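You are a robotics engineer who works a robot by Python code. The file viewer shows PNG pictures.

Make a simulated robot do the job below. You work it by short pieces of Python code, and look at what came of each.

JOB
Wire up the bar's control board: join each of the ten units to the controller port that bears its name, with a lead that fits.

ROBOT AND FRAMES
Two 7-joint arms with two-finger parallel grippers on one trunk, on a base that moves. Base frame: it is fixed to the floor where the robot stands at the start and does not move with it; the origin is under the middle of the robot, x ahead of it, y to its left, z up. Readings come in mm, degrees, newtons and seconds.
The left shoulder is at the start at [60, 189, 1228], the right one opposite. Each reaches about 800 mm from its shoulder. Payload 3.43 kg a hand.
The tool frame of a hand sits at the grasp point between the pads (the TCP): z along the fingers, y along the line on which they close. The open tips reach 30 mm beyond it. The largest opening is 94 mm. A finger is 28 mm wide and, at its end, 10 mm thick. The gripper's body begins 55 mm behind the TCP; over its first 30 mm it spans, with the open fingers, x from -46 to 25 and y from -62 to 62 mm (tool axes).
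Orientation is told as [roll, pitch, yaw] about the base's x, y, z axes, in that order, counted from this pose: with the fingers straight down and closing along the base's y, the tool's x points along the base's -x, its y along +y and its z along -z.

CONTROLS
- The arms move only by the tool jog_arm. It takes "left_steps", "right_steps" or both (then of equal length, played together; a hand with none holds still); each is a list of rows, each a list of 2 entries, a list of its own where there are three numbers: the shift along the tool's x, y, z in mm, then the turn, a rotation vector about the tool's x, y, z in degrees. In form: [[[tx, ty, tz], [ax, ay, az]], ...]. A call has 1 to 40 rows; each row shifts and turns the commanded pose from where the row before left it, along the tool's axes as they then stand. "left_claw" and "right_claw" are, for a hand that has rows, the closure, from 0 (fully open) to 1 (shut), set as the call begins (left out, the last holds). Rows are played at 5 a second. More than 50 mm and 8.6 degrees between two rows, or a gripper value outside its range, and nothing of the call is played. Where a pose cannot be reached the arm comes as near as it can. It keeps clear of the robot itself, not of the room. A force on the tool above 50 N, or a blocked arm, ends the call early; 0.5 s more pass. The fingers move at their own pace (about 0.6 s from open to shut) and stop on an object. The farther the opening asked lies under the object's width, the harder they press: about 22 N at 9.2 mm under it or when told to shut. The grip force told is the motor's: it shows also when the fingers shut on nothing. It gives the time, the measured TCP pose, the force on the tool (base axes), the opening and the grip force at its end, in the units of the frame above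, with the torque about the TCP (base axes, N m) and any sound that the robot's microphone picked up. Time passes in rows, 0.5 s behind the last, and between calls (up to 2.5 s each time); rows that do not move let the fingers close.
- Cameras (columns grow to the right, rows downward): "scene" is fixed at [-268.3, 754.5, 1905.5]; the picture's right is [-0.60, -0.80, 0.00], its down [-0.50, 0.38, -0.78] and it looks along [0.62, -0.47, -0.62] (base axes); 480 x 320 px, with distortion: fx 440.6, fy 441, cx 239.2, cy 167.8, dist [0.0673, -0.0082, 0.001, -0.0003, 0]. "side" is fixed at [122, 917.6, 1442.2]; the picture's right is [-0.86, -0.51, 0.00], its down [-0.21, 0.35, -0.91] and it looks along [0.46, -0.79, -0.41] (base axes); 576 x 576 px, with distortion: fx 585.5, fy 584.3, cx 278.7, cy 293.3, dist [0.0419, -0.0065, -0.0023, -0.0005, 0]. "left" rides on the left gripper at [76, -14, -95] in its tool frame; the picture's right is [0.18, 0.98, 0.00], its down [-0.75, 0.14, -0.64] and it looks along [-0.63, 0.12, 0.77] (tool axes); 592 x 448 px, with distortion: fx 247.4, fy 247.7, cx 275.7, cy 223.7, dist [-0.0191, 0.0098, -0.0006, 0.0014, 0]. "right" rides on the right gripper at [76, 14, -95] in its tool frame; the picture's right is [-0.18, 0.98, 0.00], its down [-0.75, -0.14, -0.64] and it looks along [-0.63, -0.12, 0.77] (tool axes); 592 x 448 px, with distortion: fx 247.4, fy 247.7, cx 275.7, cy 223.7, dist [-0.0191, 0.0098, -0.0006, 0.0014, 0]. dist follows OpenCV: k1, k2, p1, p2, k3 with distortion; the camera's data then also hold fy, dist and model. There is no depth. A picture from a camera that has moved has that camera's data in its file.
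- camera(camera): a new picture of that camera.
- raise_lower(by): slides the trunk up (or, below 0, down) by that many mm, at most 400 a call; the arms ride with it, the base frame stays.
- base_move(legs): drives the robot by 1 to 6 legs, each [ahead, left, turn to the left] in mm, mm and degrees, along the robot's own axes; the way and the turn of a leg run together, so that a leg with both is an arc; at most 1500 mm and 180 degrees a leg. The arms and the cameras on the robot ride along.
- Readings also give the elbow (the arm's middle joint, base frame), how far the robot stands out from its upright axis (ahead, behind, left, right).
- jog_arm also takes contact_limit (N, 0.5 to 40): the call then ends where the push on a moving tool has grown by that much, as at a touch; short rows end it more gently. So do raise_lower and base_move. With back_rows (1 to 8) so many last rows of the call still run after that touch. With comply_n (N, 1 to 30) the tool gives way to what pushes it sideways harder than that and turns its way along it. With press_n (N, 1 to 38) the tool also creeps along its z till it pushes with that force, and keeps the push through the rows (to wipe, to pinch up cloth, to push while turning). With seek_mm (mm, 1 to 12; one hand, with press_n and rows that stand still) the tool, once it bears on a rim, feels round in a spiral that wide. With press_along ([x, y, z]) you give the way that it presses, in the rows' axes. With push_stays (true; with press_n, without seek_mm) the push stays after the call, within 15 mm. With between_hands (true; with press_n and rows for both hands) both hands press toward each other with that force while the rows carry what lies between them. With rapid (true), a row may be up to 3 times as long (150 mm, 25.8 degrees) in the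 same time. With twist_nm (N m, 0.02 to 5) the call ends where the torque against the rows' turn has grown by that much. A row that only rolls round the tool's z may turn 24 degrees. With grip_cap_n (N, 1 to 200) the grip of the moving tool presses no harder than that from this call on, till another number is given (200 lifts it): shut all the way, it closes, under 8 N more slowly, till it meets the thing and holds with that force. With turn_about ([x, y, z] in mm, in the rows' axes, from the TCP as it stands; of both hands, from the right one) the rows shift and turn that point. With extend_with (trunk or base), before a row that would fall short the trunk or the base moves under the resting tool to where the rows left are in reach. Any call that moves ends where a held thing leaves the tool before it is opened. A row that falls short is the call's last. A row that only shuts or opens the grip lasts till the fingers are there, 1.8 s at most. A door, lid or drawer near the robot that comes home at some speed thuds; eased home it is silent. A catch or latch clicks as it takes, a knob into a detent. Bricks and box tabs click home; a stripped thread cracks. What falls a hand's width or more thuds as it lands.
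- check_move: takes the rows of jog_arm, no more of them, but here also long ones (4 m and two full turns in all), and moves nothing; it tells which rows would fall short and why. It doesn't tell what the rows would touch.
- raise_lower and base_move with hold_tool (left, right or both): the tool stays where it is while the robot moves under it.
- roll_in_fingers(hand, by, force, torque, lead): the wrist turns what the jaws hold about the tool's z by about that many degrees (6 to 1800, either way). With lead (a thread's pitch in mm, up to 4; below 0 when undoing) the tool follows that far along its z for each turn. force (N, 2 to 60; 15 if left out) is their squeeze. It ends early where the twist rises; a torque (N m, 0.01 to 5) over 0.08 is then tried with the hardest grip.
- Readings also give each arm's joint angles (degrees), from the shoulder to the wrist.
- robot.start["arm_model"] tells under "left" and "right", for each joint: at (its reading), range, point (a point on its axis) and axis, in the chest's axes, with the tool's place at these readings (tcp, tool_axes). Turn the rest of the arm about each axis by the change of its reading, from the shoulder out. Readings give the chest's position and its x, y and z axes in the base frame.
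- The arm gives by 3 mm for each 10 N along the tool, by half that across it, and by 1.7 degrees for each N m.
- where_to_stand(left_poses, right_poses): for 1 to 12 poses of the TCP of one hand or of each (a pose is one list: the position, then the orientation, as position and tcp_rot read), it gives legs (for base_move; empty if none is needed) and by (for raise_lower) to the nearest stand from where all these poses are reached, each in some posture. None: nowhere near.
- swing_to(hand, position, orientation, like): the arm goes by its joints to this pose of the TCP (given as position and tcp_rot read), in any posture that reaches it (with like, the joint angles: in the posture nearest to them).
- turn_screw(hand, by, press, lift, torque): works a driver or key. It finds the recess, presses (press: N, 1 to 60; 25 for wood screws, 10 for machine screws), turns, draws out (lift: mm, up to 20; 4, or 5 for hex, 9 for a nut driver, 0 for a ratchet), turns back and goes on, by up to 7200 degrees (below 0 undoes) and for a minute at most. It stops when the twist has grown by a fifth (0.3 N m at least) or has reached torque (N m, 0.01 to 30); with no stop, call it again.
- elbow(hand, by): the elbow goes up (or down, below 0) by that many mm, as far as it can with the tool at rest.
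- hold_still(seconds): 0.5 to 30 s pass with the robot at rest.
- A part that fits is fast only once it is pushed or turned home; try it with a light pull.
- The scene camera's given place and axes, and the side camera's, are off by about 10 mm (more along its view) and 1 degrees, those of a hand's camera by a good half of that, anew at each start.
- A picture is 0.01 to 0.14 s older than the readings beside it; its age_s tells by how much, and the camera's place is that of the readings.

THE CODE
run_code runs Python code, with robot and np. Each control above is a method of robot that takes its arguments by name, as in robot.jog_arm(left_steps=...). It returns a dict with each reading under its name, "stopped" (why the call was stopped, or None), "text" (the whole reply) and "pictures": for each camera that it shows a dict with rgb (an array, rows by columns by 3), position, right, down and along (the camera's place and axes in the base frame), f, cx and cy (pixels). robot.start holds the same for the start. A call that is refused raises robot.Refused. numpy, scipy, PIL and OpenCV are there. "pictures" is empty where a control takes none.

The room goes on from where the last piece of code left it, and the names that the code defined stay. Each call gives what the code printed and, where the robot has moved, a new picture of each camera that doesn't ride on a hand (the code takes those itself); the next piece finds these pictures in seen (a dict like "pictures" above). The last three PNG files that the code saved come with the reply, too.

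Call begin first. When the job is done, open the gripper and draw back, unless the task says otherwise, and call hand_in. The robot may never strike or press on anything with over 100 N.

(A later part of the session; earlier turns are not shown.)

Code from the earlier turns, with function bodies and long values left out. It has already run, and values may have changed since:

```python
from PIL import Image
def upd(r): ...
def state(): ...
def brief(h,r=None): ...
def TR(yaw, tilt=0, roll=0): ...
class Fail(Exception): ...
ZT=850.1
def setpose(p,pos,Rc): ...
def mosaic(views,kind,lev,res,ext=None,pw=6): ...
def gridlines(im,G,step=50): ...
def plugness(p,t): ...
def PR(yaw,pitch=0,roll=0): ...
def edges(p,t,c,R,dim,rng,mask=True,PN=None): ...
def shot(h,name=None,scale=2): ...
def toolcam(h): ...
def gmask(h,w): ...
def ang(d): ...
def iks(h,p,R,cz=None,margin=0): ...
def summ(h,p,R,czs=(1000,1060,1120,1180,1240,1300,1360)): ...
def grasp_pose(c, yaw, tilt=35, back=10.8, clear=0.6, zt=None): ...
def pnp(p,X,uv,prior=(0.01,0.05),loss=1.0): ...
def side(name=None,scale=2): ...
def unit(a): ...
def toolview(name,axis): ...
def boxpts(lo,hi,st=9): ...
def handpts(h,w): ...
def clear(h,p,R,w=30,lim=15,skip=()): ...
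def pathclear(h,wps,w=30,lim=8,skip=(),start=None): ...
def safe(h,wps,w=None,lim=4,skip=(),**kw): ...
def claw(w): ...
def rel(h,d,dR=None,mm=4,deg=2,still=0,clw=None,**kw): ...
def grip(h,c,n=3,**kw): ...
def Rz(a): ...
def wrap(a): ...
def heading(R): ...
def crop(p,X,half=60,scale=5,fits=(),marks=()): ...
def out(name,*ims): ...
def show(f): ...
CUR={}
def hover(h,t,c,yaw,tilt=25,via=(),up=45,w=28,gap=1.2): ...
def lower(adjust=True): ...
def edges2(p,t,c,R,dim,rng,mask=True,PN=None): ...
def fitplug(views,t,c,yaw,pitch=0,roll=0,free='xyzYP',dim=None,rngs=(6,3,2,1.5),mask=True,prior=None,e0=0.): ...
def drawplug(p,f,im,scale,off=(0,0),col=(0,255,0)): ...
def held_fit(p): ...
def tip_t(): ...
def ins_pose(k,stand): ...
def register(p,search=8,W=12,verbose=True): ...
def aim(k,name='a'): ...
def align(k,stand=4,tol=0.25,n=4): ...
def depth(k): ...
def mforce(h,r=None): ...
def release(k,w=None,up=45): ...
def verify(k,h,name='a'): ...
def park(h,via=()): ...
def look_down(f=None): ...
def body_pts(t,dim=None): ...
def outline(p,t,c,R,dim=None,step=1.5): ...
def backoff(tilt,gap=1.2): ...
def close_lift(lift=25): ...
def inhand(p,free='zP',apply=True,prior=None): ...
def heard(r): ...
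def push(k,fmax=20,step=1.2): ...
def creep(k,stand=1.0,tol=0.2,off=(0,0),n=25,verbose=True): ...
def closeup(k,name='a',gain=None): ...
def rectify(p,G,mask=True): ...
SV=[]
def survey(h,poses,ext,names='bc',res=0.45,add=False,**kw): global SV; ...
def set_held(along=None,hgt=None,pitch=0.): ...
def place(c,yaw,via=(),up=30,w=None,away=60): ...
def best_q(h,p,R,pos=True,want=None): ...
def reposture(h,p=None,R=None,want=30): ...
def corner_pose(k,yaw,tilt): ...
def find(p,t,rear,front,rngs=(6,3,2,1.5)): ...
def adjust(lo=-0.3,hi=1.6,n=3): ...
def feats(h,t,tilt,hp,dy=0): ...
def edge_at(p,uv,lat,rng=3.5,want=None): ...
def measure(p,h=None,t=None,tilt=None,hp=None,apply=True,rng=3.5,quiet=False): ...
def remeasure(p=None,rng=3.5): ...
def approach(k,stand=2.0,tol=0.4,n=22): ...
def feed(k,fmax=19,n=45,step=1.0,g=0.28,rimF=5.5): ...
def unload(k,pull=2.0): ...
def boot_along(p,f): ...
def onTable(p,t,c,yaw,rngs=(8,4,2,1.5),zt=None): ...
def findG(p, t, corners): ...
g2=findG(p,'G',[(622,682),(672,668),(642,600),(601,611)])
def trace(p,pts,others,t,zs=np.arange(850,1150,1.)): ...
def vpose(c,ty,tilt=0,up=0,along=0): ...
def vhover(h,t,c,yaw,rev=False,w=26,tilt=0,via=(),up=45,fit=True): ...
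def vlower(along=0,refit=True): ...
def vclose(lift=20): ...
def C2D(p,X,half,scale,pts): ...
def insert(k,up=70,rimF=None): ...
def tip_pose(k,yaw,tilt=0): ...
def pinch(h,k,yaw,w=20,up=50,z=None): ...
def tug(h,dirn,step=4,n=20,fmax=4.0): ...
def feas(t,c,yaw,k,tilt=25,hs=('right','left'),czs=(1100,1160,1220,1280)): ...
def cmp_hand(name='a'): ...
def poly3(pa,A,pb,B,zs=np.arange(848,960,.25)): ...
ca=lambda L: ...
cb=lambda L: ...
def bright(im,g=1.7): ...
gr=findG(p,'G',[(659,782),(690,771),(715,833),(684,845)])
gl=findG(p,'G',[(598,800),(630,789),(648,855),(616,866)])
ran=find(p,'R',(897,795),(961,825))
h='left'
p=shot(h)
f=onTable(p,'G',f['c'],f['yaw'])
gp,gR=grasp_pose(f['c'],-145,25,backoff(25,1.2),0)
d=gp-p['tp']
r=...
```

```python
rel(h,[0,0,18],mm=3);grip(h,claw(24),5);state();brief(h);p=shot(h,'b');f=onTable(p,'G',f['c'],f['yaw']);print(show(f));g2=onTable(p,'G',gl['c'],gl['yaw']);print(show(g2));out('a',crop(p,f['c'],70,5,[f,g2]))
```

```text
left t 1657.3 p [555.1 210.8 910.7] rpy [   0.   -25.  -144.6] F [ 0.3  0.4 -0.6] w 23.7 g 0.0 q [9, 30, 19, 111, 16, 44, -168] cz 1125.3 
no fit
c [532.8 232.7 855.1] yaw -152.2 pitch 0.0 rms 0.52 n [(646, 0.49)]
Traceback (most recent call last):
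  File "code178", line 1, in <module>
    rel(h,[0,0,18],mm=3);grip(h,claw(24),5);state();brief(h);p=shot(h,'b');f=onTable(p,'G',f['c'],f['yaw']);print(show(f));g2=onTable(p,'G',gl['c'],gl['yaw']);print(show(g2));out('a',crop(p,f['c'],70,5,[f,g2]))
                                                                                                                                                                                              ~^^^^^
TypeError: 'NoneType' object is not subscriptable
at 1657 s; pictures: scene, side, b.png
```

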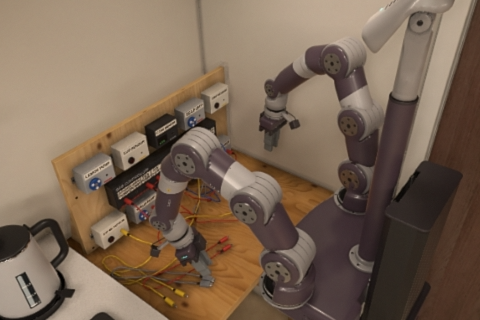

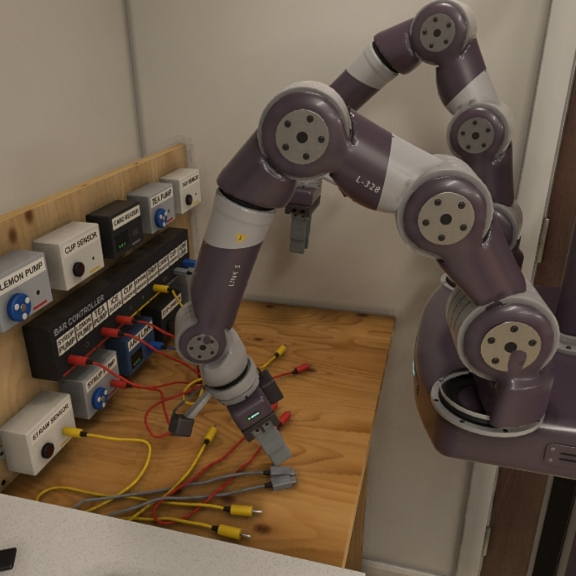

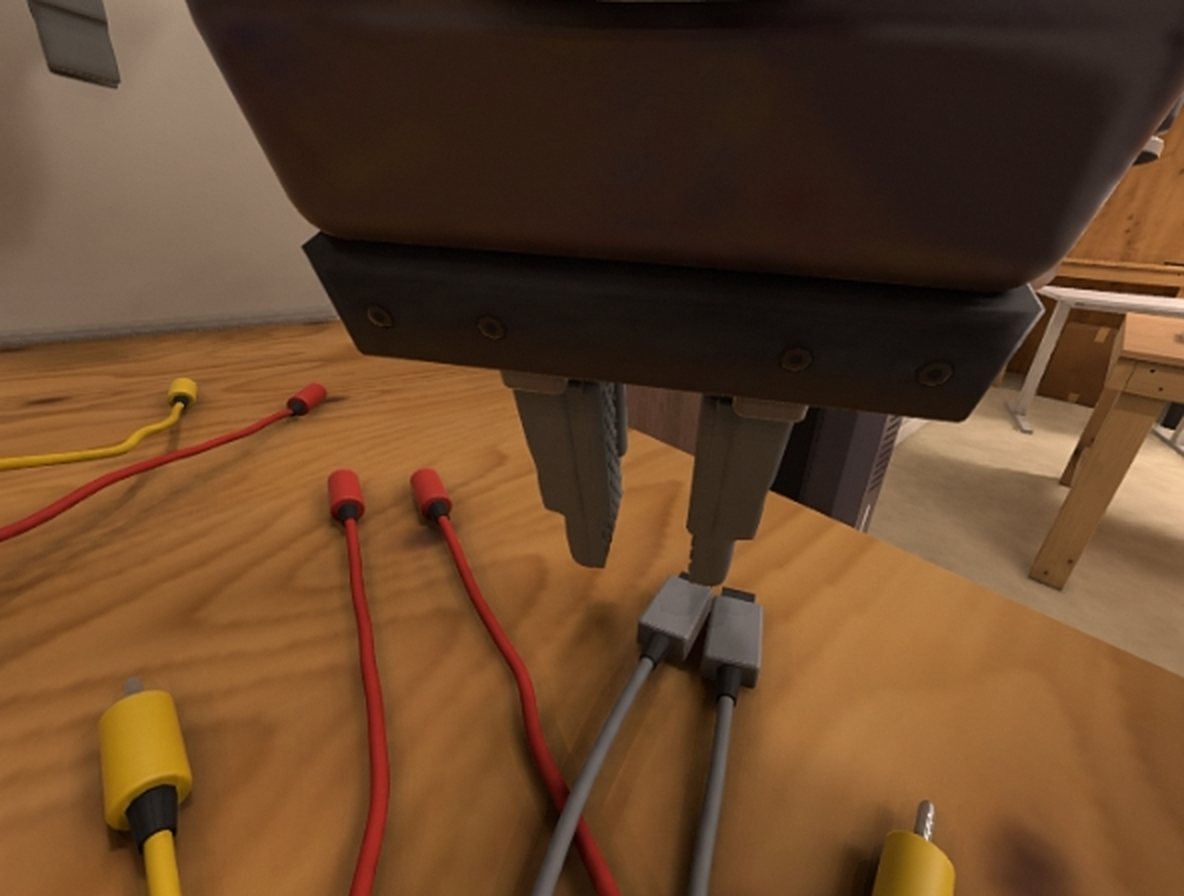

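```python
safe(h,[((565,210,980),TR(-140,20)),((580,215,1000),TR(-60,5)),((585,225,975),TR(25,0))],claw=claw(40));state();p=shot(h,'b')
im,G=mosaic([p],'table',853,0.25,(490,700,130,340),pw=14);Image.fromarray(gridlines(im,G)).save('a.png')
```

```text
left t 1664.2 p [585.7 225.2 973.7] rpy [ 0.2  0.  24.7] F [1.1 0.6 0.1] w 40.2 g 0.1 q [4, 14, 15, 122, 0, 28, 22] cz 1125.3
at 1665 s; pictures: scene, side, b.png, a.png
```

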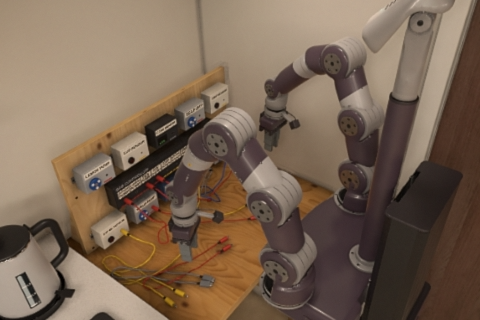

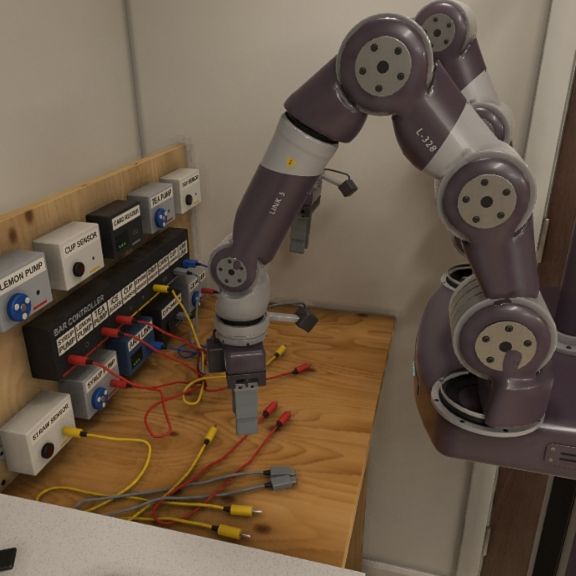

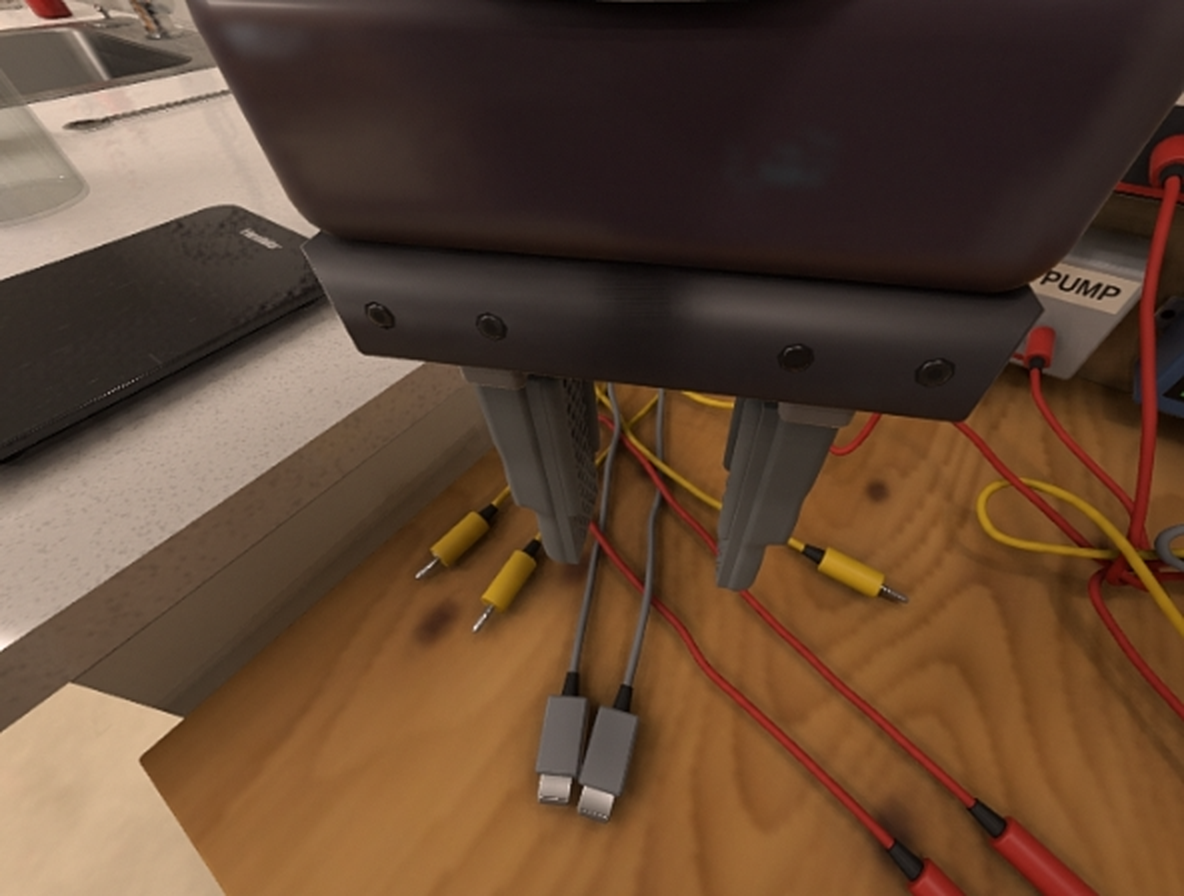

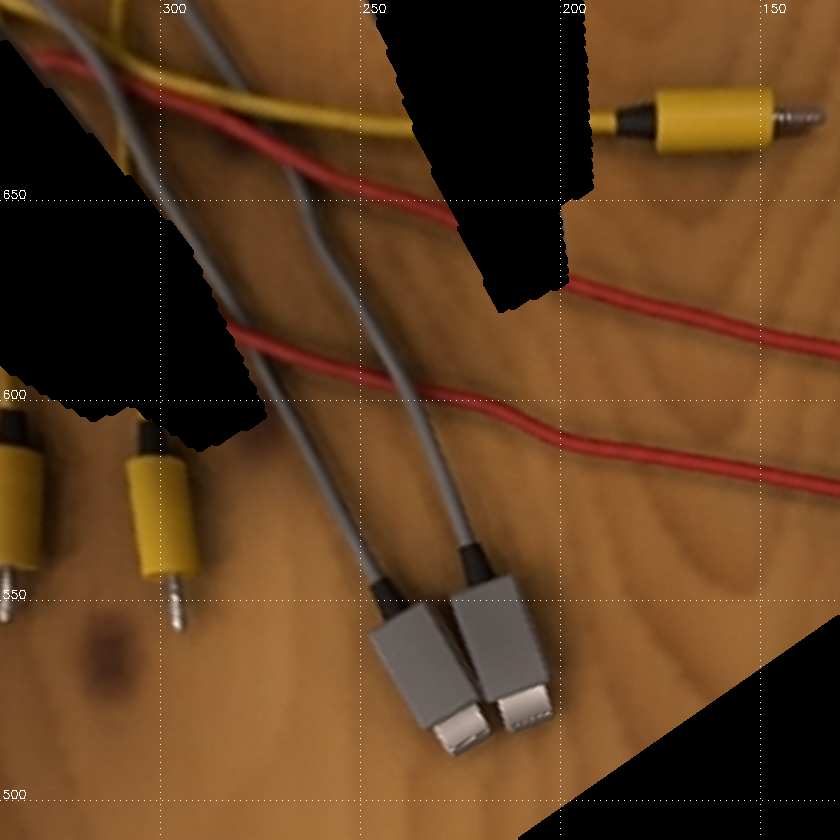

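```python
try: pinch(h,(574.3,226.2),20,w=12,up=35)
except Fail as e: print(e)
state();p=shot(h,'b')
```

```text
left t 1670.9 p [572.6 231.  879.8] rpy [-0.1  0.1 20.1] F [-0.4  0.5  0.3] w 12.1 g 0.1 q [5, 25, 24, 120, 1, 10, 15] cz 1125.2 STOP: stopped in row 8 (left hand): the force on the tool changed by as much as was asked; the commanded pose now lies on the row's line, as far along as the tool got
left t 1672.4 p [572.7 230.9 879.3] rpy [-0.   0.1 20.2] F [-0.5  1.6  1.1] w 4.3 g 22.0 q [5, 25, 24, 120, 0, 10, 15] cz 1125.3
at 1673 s; pictures: scene, side, a.png, b.png
```

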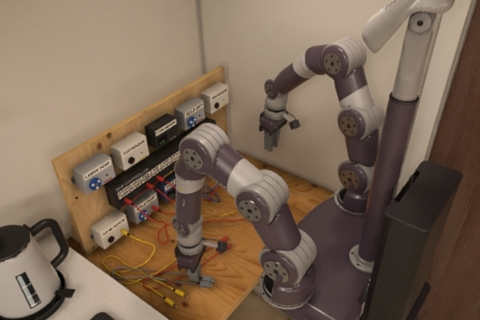

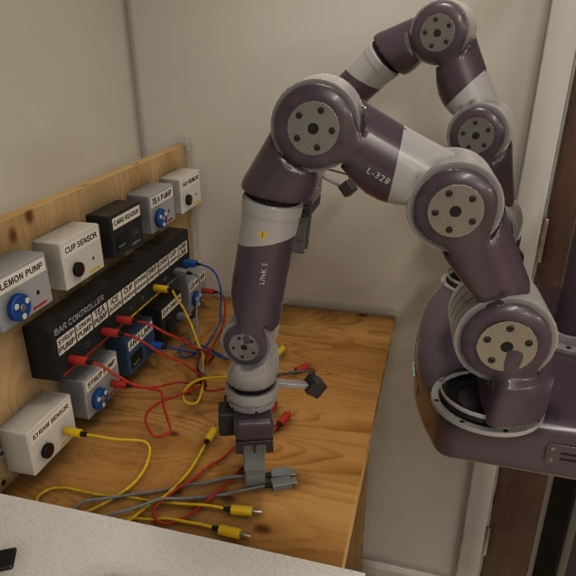

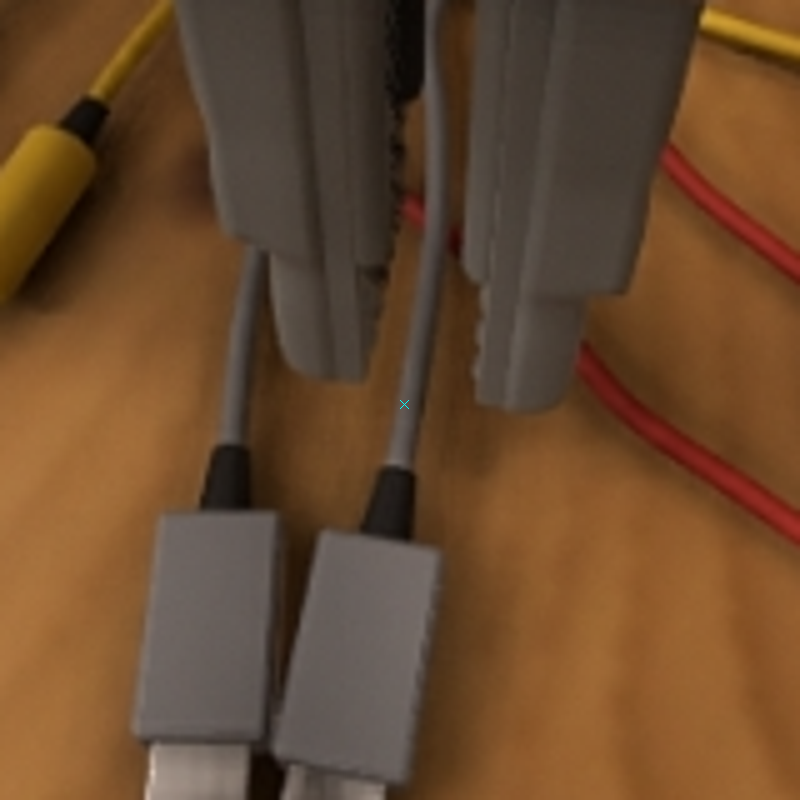

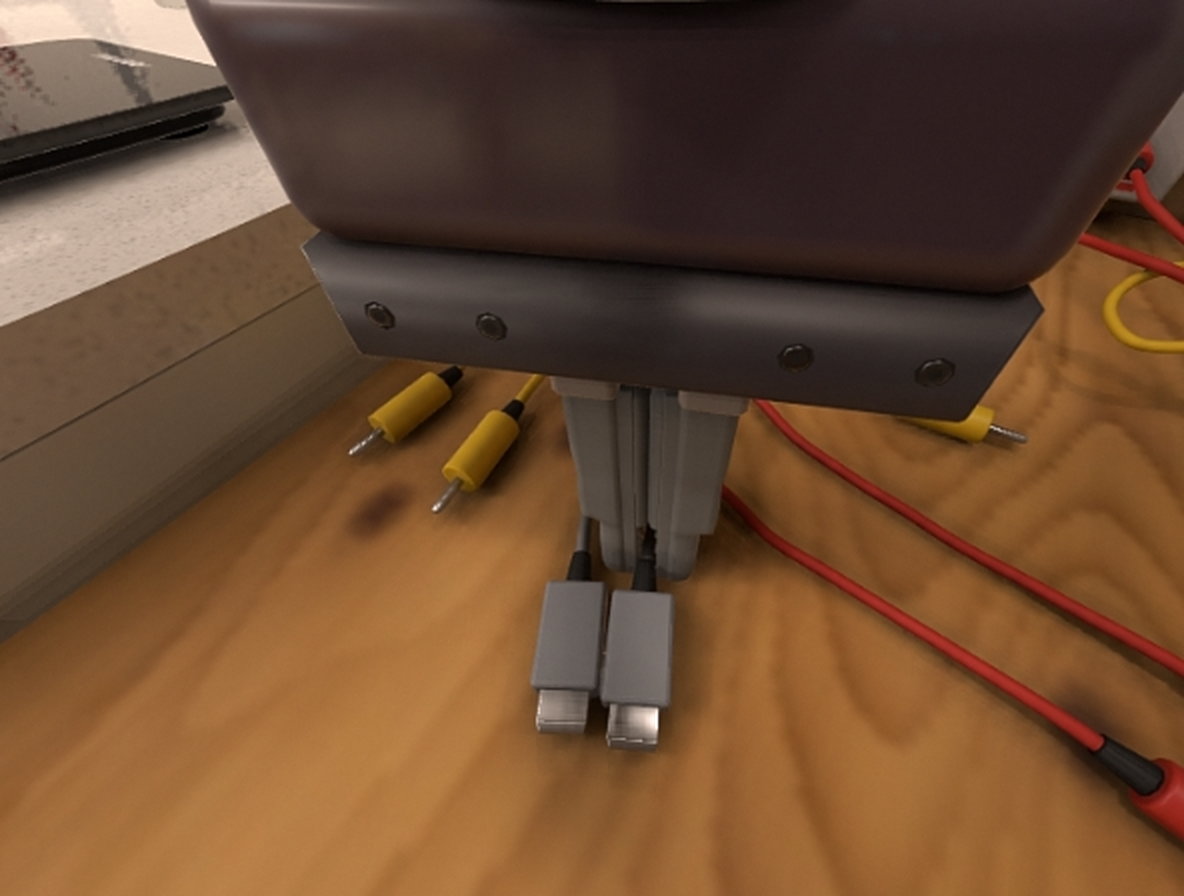

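```python
rel(h,[0,0,20],mm=3,contact_limit=3)
P,R=tip_pose((608,189,ZT),76);safe(h,[(P+[0,0,20],R),(P+[0,0,7],R)],contact_limit=3,quiet=True,lim=2);state();p=shot(h,'c');d=P-p['tp'];rel(h,[d[0],d[1],0])
r=rel(h,[0,0,-10],mm=1,contact_limit=2.5);brief(h)
grip(h,claw(12),5);rel(h,[0,0,20],mm=4,contact_limit=4);safe(h,[((590,215,975),TR(30,0))],claw=None);grip(h,claw(60),4);state();p=shot(h,'b')
im,G=mosaic([p],'table',853,0.3,(470,700,50,340),pw=14);Image.fromarray(gridlines(im,G)).save('a.png')
```

```text
left t 1681.3 p [609.1 189.2 879.9] rpy [-0.1  0.3 76. ] F [ 0.6  0.  -0.5] w 4.2 g 22.5 q [-3, 29, 22, 113, 1, 15, 78] cz 1125.2 STOP: stopped in row 10 (left hand): the force on the tool changed by as much as was asked; the commanded pose now lies on the row's line, as far along as the tool got
left t 1686.1 p [591.6 215.5 974.2] rpy [ 0.1 -0.1 29.9] F [-0.5 -0.2 -0.2] w 12.1 g 0.1 q [2, 14, 17, 120, 0, 29, 28] cz 1125.2
at 1688 s; pictures: scene, side, c.png, b.png, a.png
```

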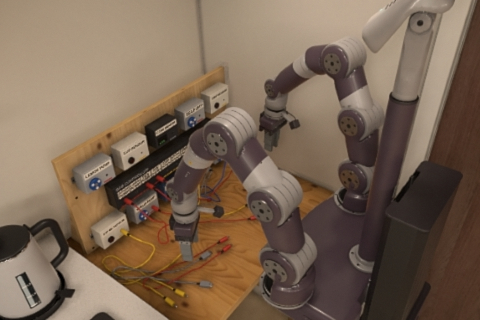

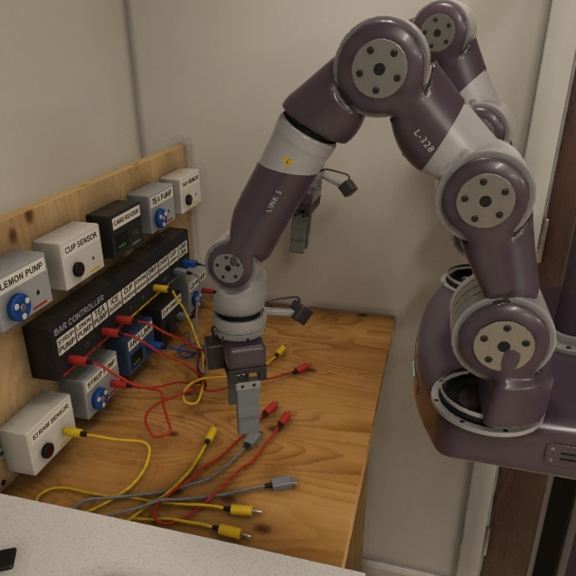

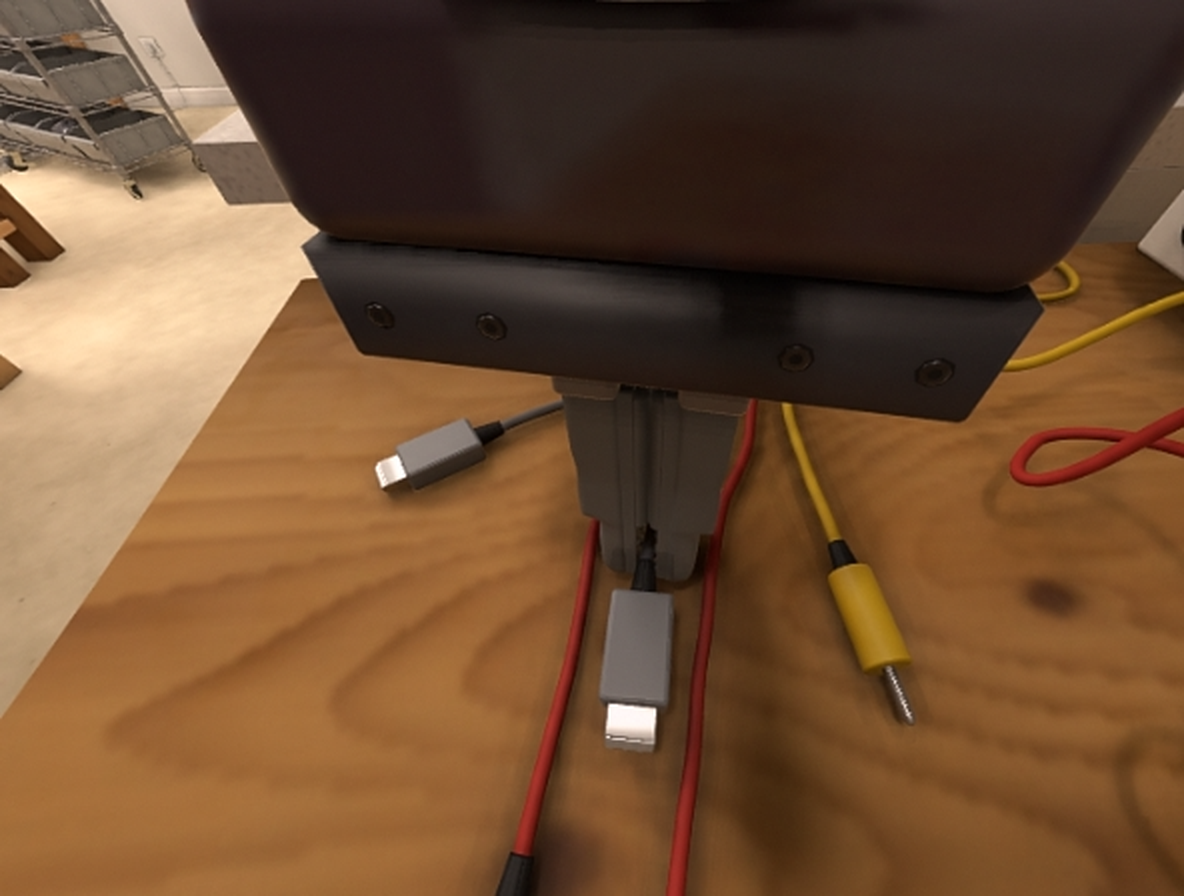

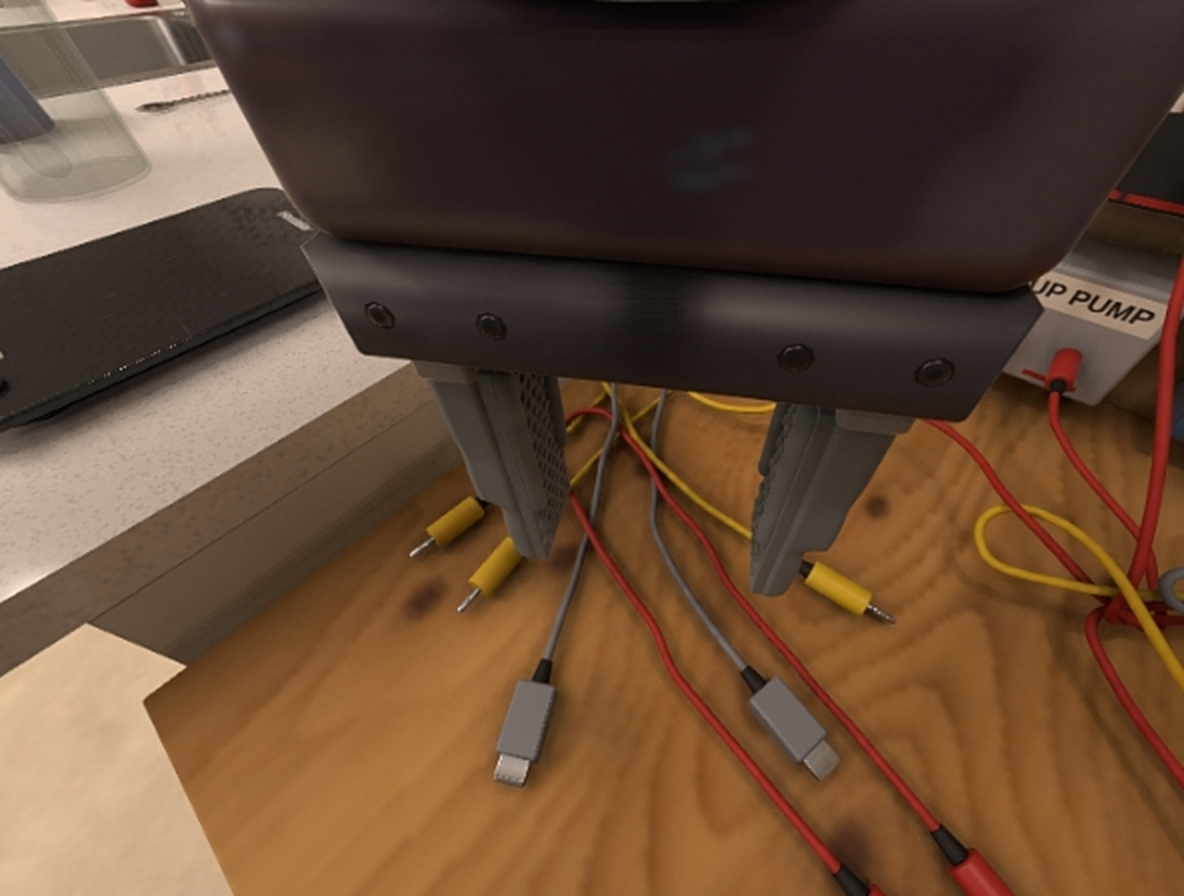

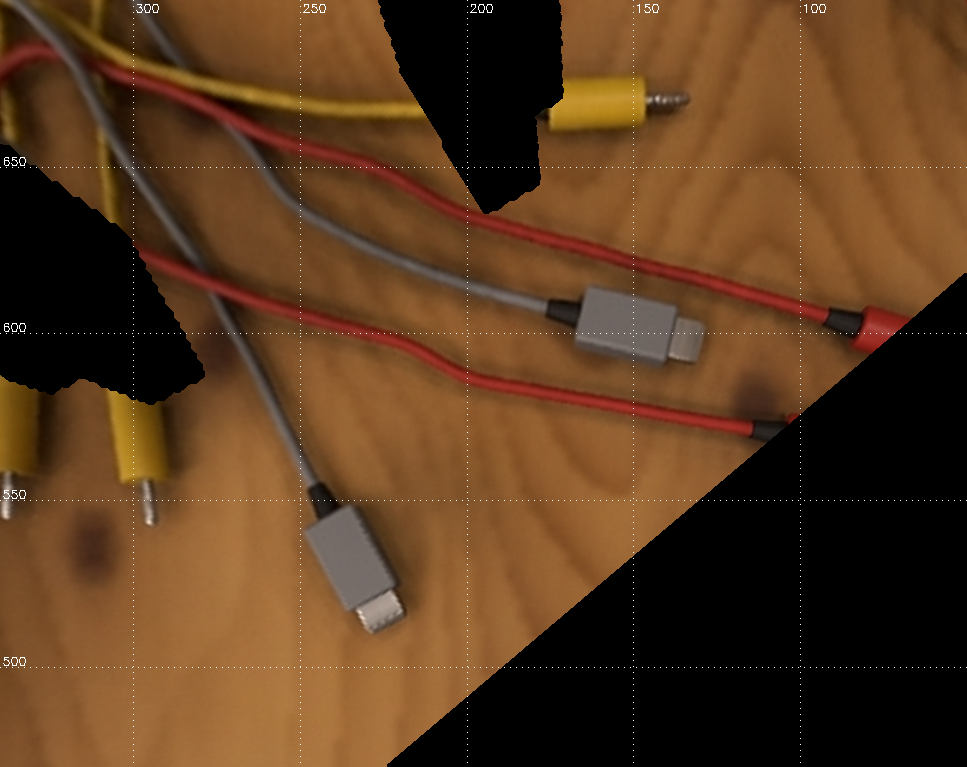

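```python
gl=findG(p,'G',[(520,680),(553,686),(535,755),(499,749)]);CUR['name']='GAl'
f=vhover(h,'G',gl['c'],gl['yaw'],rev=True,w=28,up=40)
vlower(along=-2)
```

```text
guess [533.3 233.3 859.8] -149.8 25.626841414321014 c [532.3 233.8 855.1] yaw -150.9 pitch 0.0 rms 0.89 n [(651, 0.72)]
clear [(1.1, 'finger', 'table')]
left t 1689.2 p [532.7 234.3 919.7] rpy [ 0.3 -0.2 29.4] F [-0.7  0.4 -0.2] w 27.9 g 0.0 q [6, 13, 25, 129, -2, 12, 25] cz 1125.3 
c [532.5 233.7 855.1] yaw -151.1 pitch 0.0 rms 0.42 n [(652, 0.78)]
17 up c [533.2 232.3 855.1] yaw -152.2 pitch 0.0 rms 0.55 n [(653, 0.61)]
left t 1695.4 p [530.5 231.  880.1] rpy [-0.3  0.3 28.5] F [-0.4 -0.5 -0.2] w 27.9 g 0.0 q [6, 20, 30, 126, 4, 5, 19] cz 1125.2 STOP: stopped in row 8 (left hand): the force on the tool changed by as much as was asked; the commanded pose now lies on the row's line, as far along as the tool got
tip z [530.6 231.9   0.7]
at 1696 s; pictures: scene, side, b.png, a.png
```

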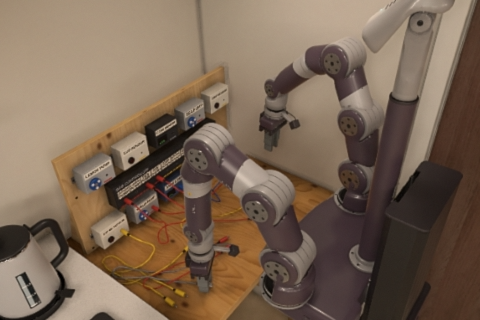

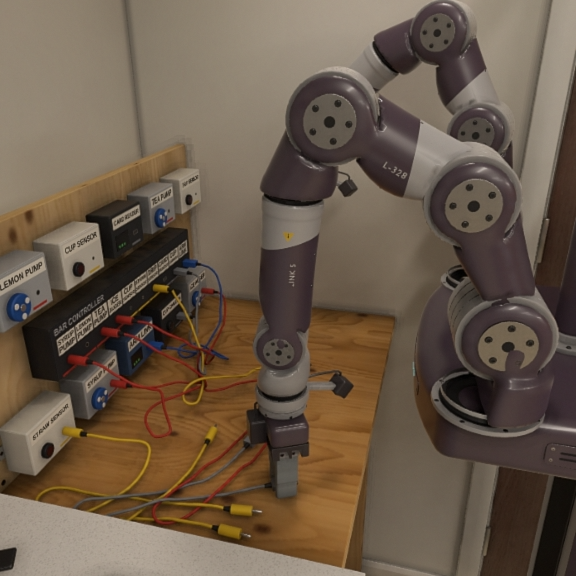

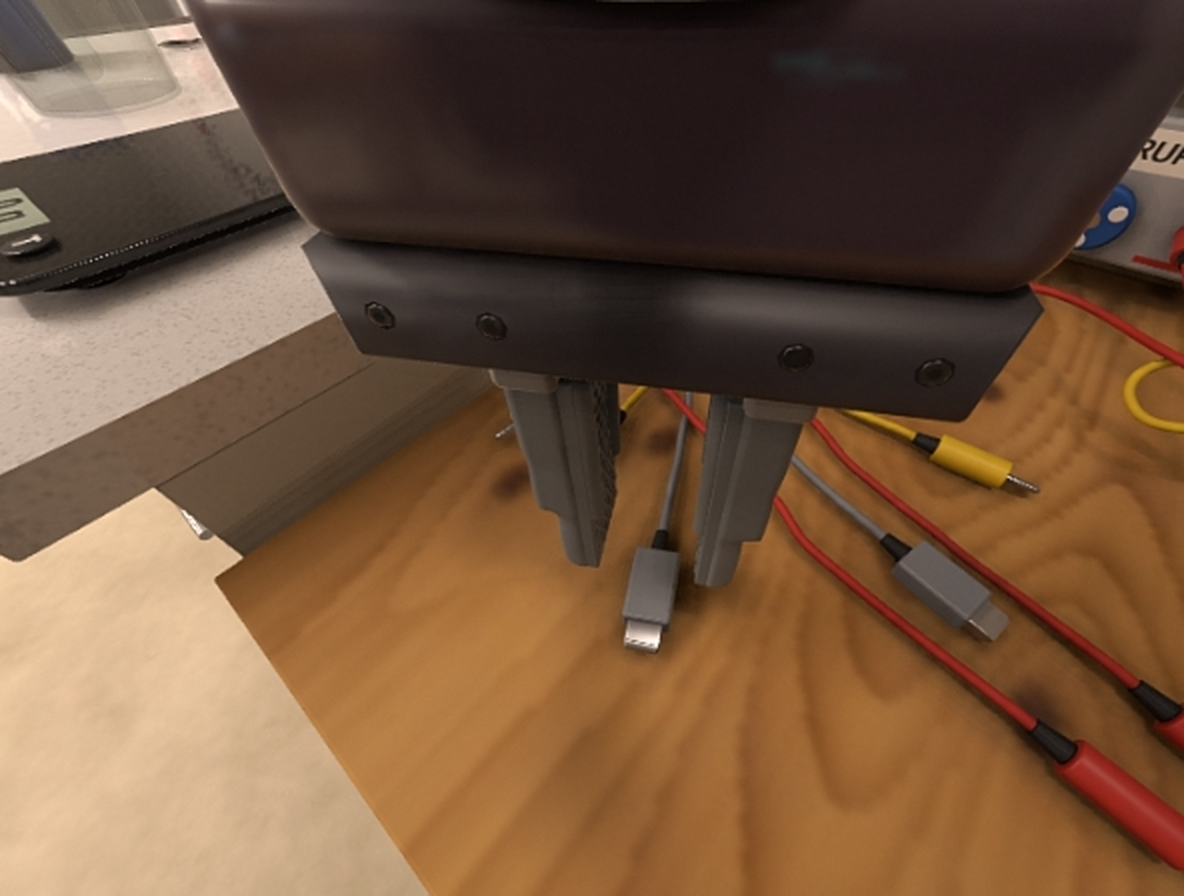

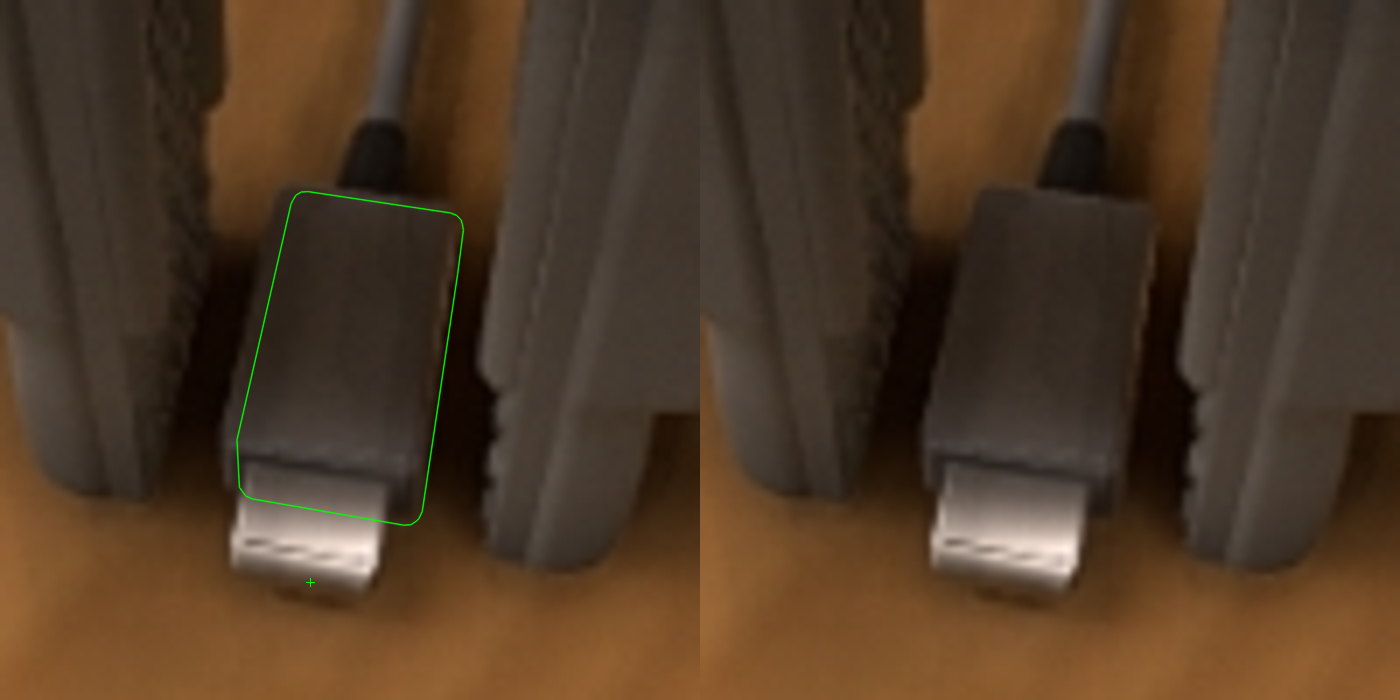

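```python
vclose(8);pp=place([558,190],-106,up=8,w=24,away=70)
f=vhover(h,'R',ran['c'],ran['yaw'],rev=True,w=24,up=45,via=[((565,120,960),TR(75,0))])
```

```text
left t 1697.7 p [530.4 231.5 881.5] rpy [-0.2  0.4 28.3] F [ 0.   0.  -0.1] w 16.0 g 22.1 q [6, 20, 30, 126, 4, 5, 19] cz 1125.3 
left t 1699.3 p [531.4 233.  888.9] rpy [-0.1  0.4 28.3] F [-0.3 -1.3 -1.3] w 16.0 g 21.6 q [7, 18, 29, 127, 3, 6, 19] cz 1125.3 
left t 1704.3 p [556.4 187.  881.3] rpy [-0.6  0.5 74. ] F [ 0.4 -0.1  1.1] w 16.0 g 21.7 q [-3, 24, 24, 125, 6, 6, 72] cz 1125.3 STOP: stopped in row 10 (left hand): the force on the tool changed by as much as was asked; the commanded pose now lies on the row's line, as far along as the tool got
clear [(1.1, 'finger', 'table')]
left t 1710.5 p [567.1  88.6 923.2] rpy [ 0.2 -0.4 75.4] F [0.8 0.2 0.5] w 23.9 g 0.0 q [-22, 22, 18, 121, -1, 19, 99] cz 1125.8 
c [568.6  90.7 856.2] yaw -112.7 pitch 0.0 rms 0.72 n [(657, 0.4)]
at 1711 s; pictures: scene, side, c.png, a.png, b.png
```

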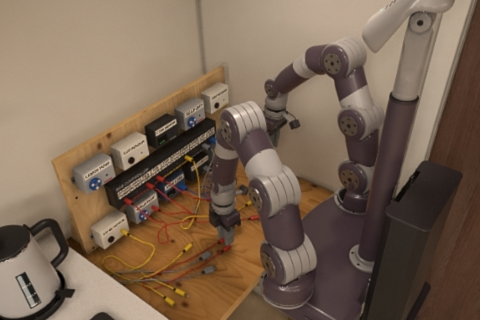

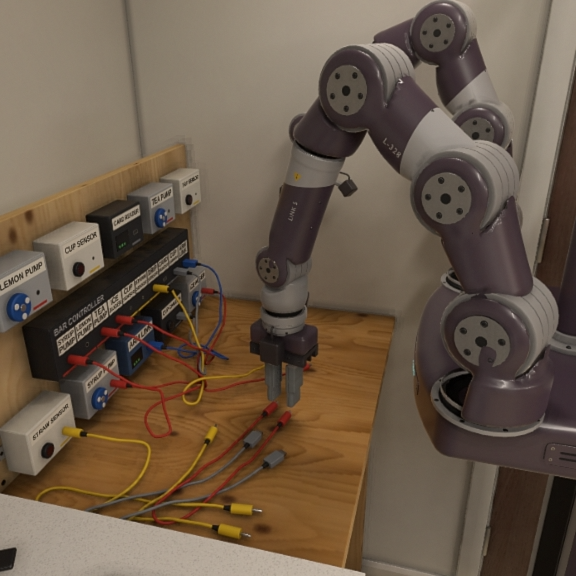

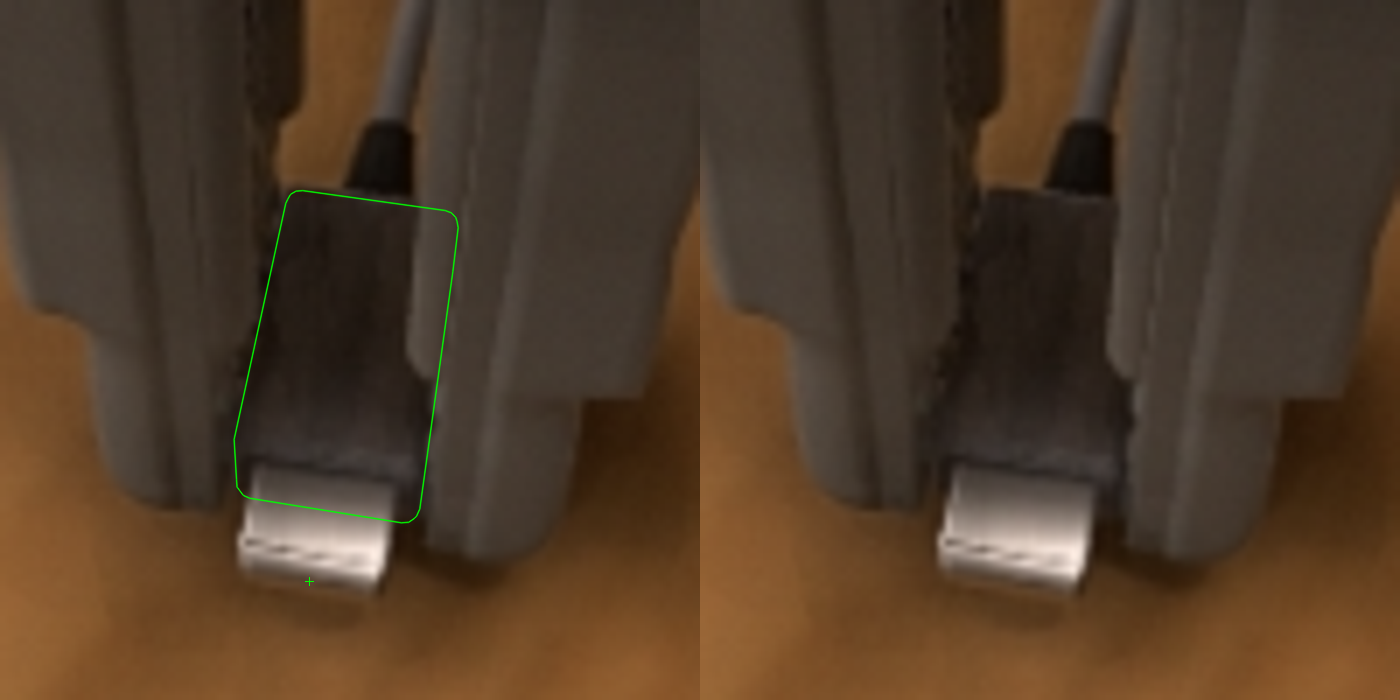

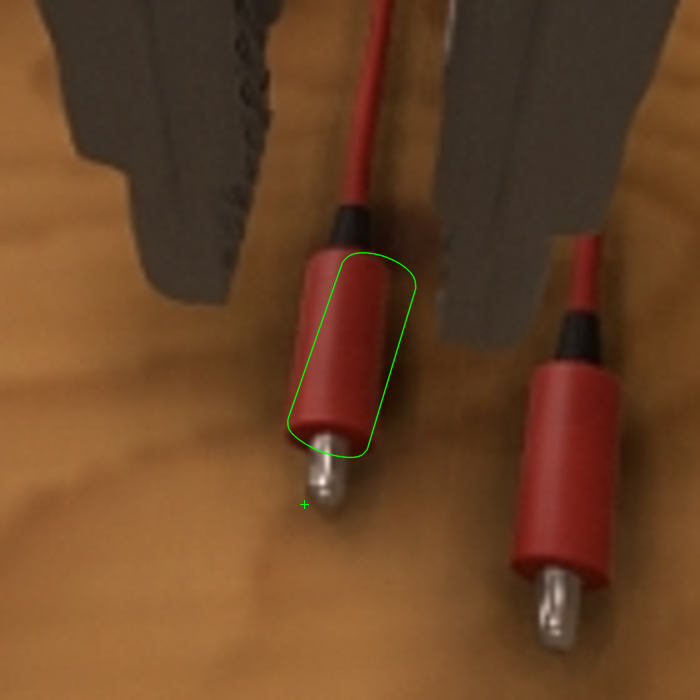

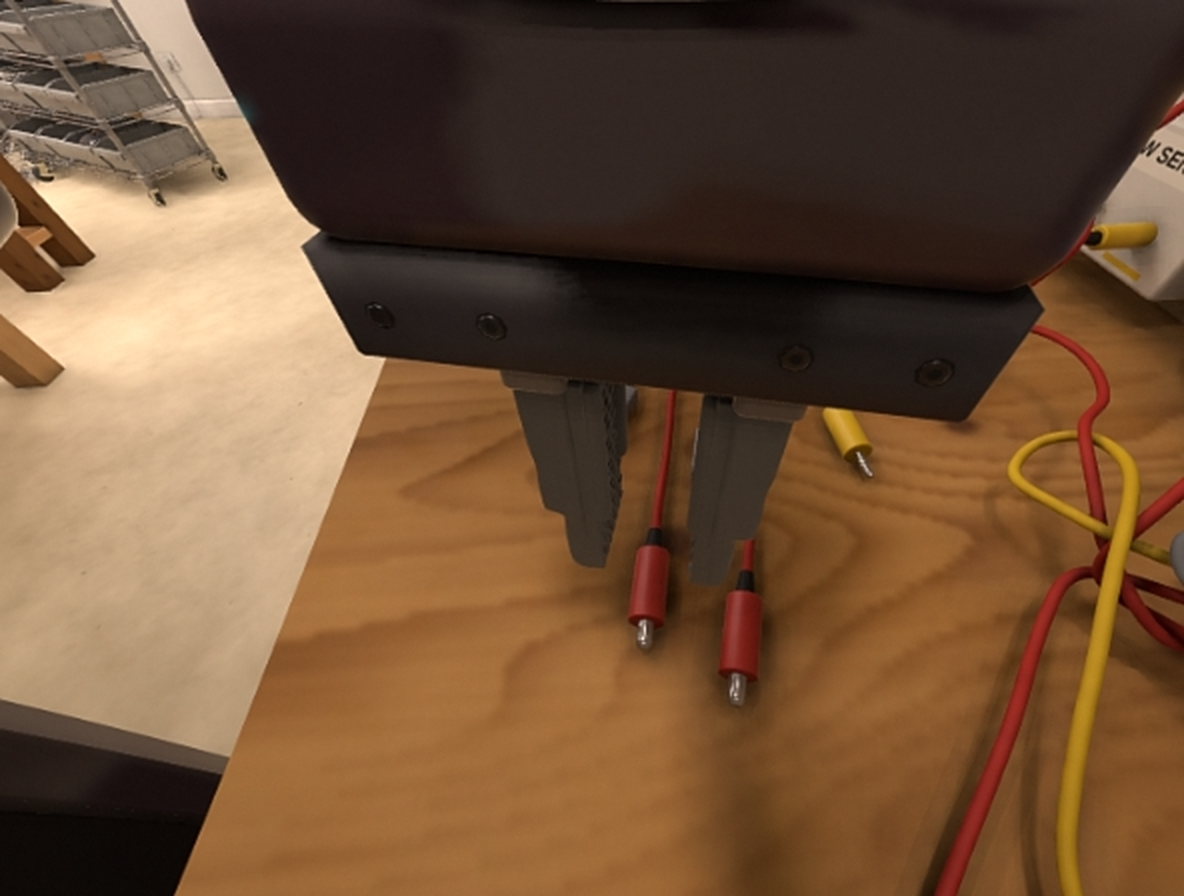

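```python
p=CUR['pic'];ran=find(p,'R',(652,550),(646,620));CUR['name']='RAn'
f=hover(h,'R',ran['c'],ran['yaw'],25,via=[((590,110,990),TR(40,0)),((590,110,990),TR(-50,8))],w=22,up=45)
lower();adjust(lo=-2,hi=3);close_lift(35)
```

```text
guess [566.5  92.1 856.2] -100 c [566.9  91.1 856.2] yaw -101.6 pitch 0.0 rms 0.52 n [(657, 0.61)]
clear [(1.1, 'finger', 'table')]
left t 1717.7 p [570.5 104.9 930.3] rpy [   0.   -25.2 -102.2] F [-0.6 -1.  -0.6] w 22.0 g 0.0 q [-3, 13, 38, 108, 48, 35, -142] cz 1129.8 
c [565.6  90.6 856.2] yaw -101.0 pitch 0.0 rms 0.54 n [(658, 0.87)]
16 up c [565.5  89.4 856.2] yaw -100.0 pitch 0.0 rms 0.52 n [(659, 0.82)]
left t 1723.9 p [567.9  99.9 883.2] rpy [   0.2  -24.8 -101.2] F [ 0.1 -0.  -0.7] w 22.0 g 0.0 q [-4, 16, 46, 103, 57, 30, -151] cz 1129.7 STOP: stopped in row 8 (left hand): the force on the tool changed by as much as was asked; the commanded pose now lies on the row's line, as far along as the tool got
corner z -0.1
c [566.   90.6 857.1] yaw -101.5 pitch 0.0 rms 0.60 n [(660, 0.82)]
plug middle from corner: along 10.4 (want 12.8) side 0.4 up 7.0 yaw diff -0.4
corner z -0.0
c [566.8  90.2 857.1] yaw -101.6 pitch 0.0 rms 0.58 n [(661, 0.82)]
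plug middle from corner: along 13.0 (want 12.8) side 0.1 up 7.0 yaw diff -0.7
left t 1730.1 p [569.  101.1 883.8] rpy [   0.   -24.8 -101. ] F [ 0.5 -0.7 -0.4] w 12.1 g 21.7 q [-3, 16, 46, 103, 56, 30, -150] cz 1129.8 
left t 1733.6 p [568.7 102.1 918.4] rpy [   0.   -24.8 -101. ] F [-0.4  0.2  0.1] w 12.1 g 22.0 q [-3, 13, 42, 107, 50, 33, -144] cz 1129.8
at 1734 s; pictures: scene, side, a.png, b.png
```

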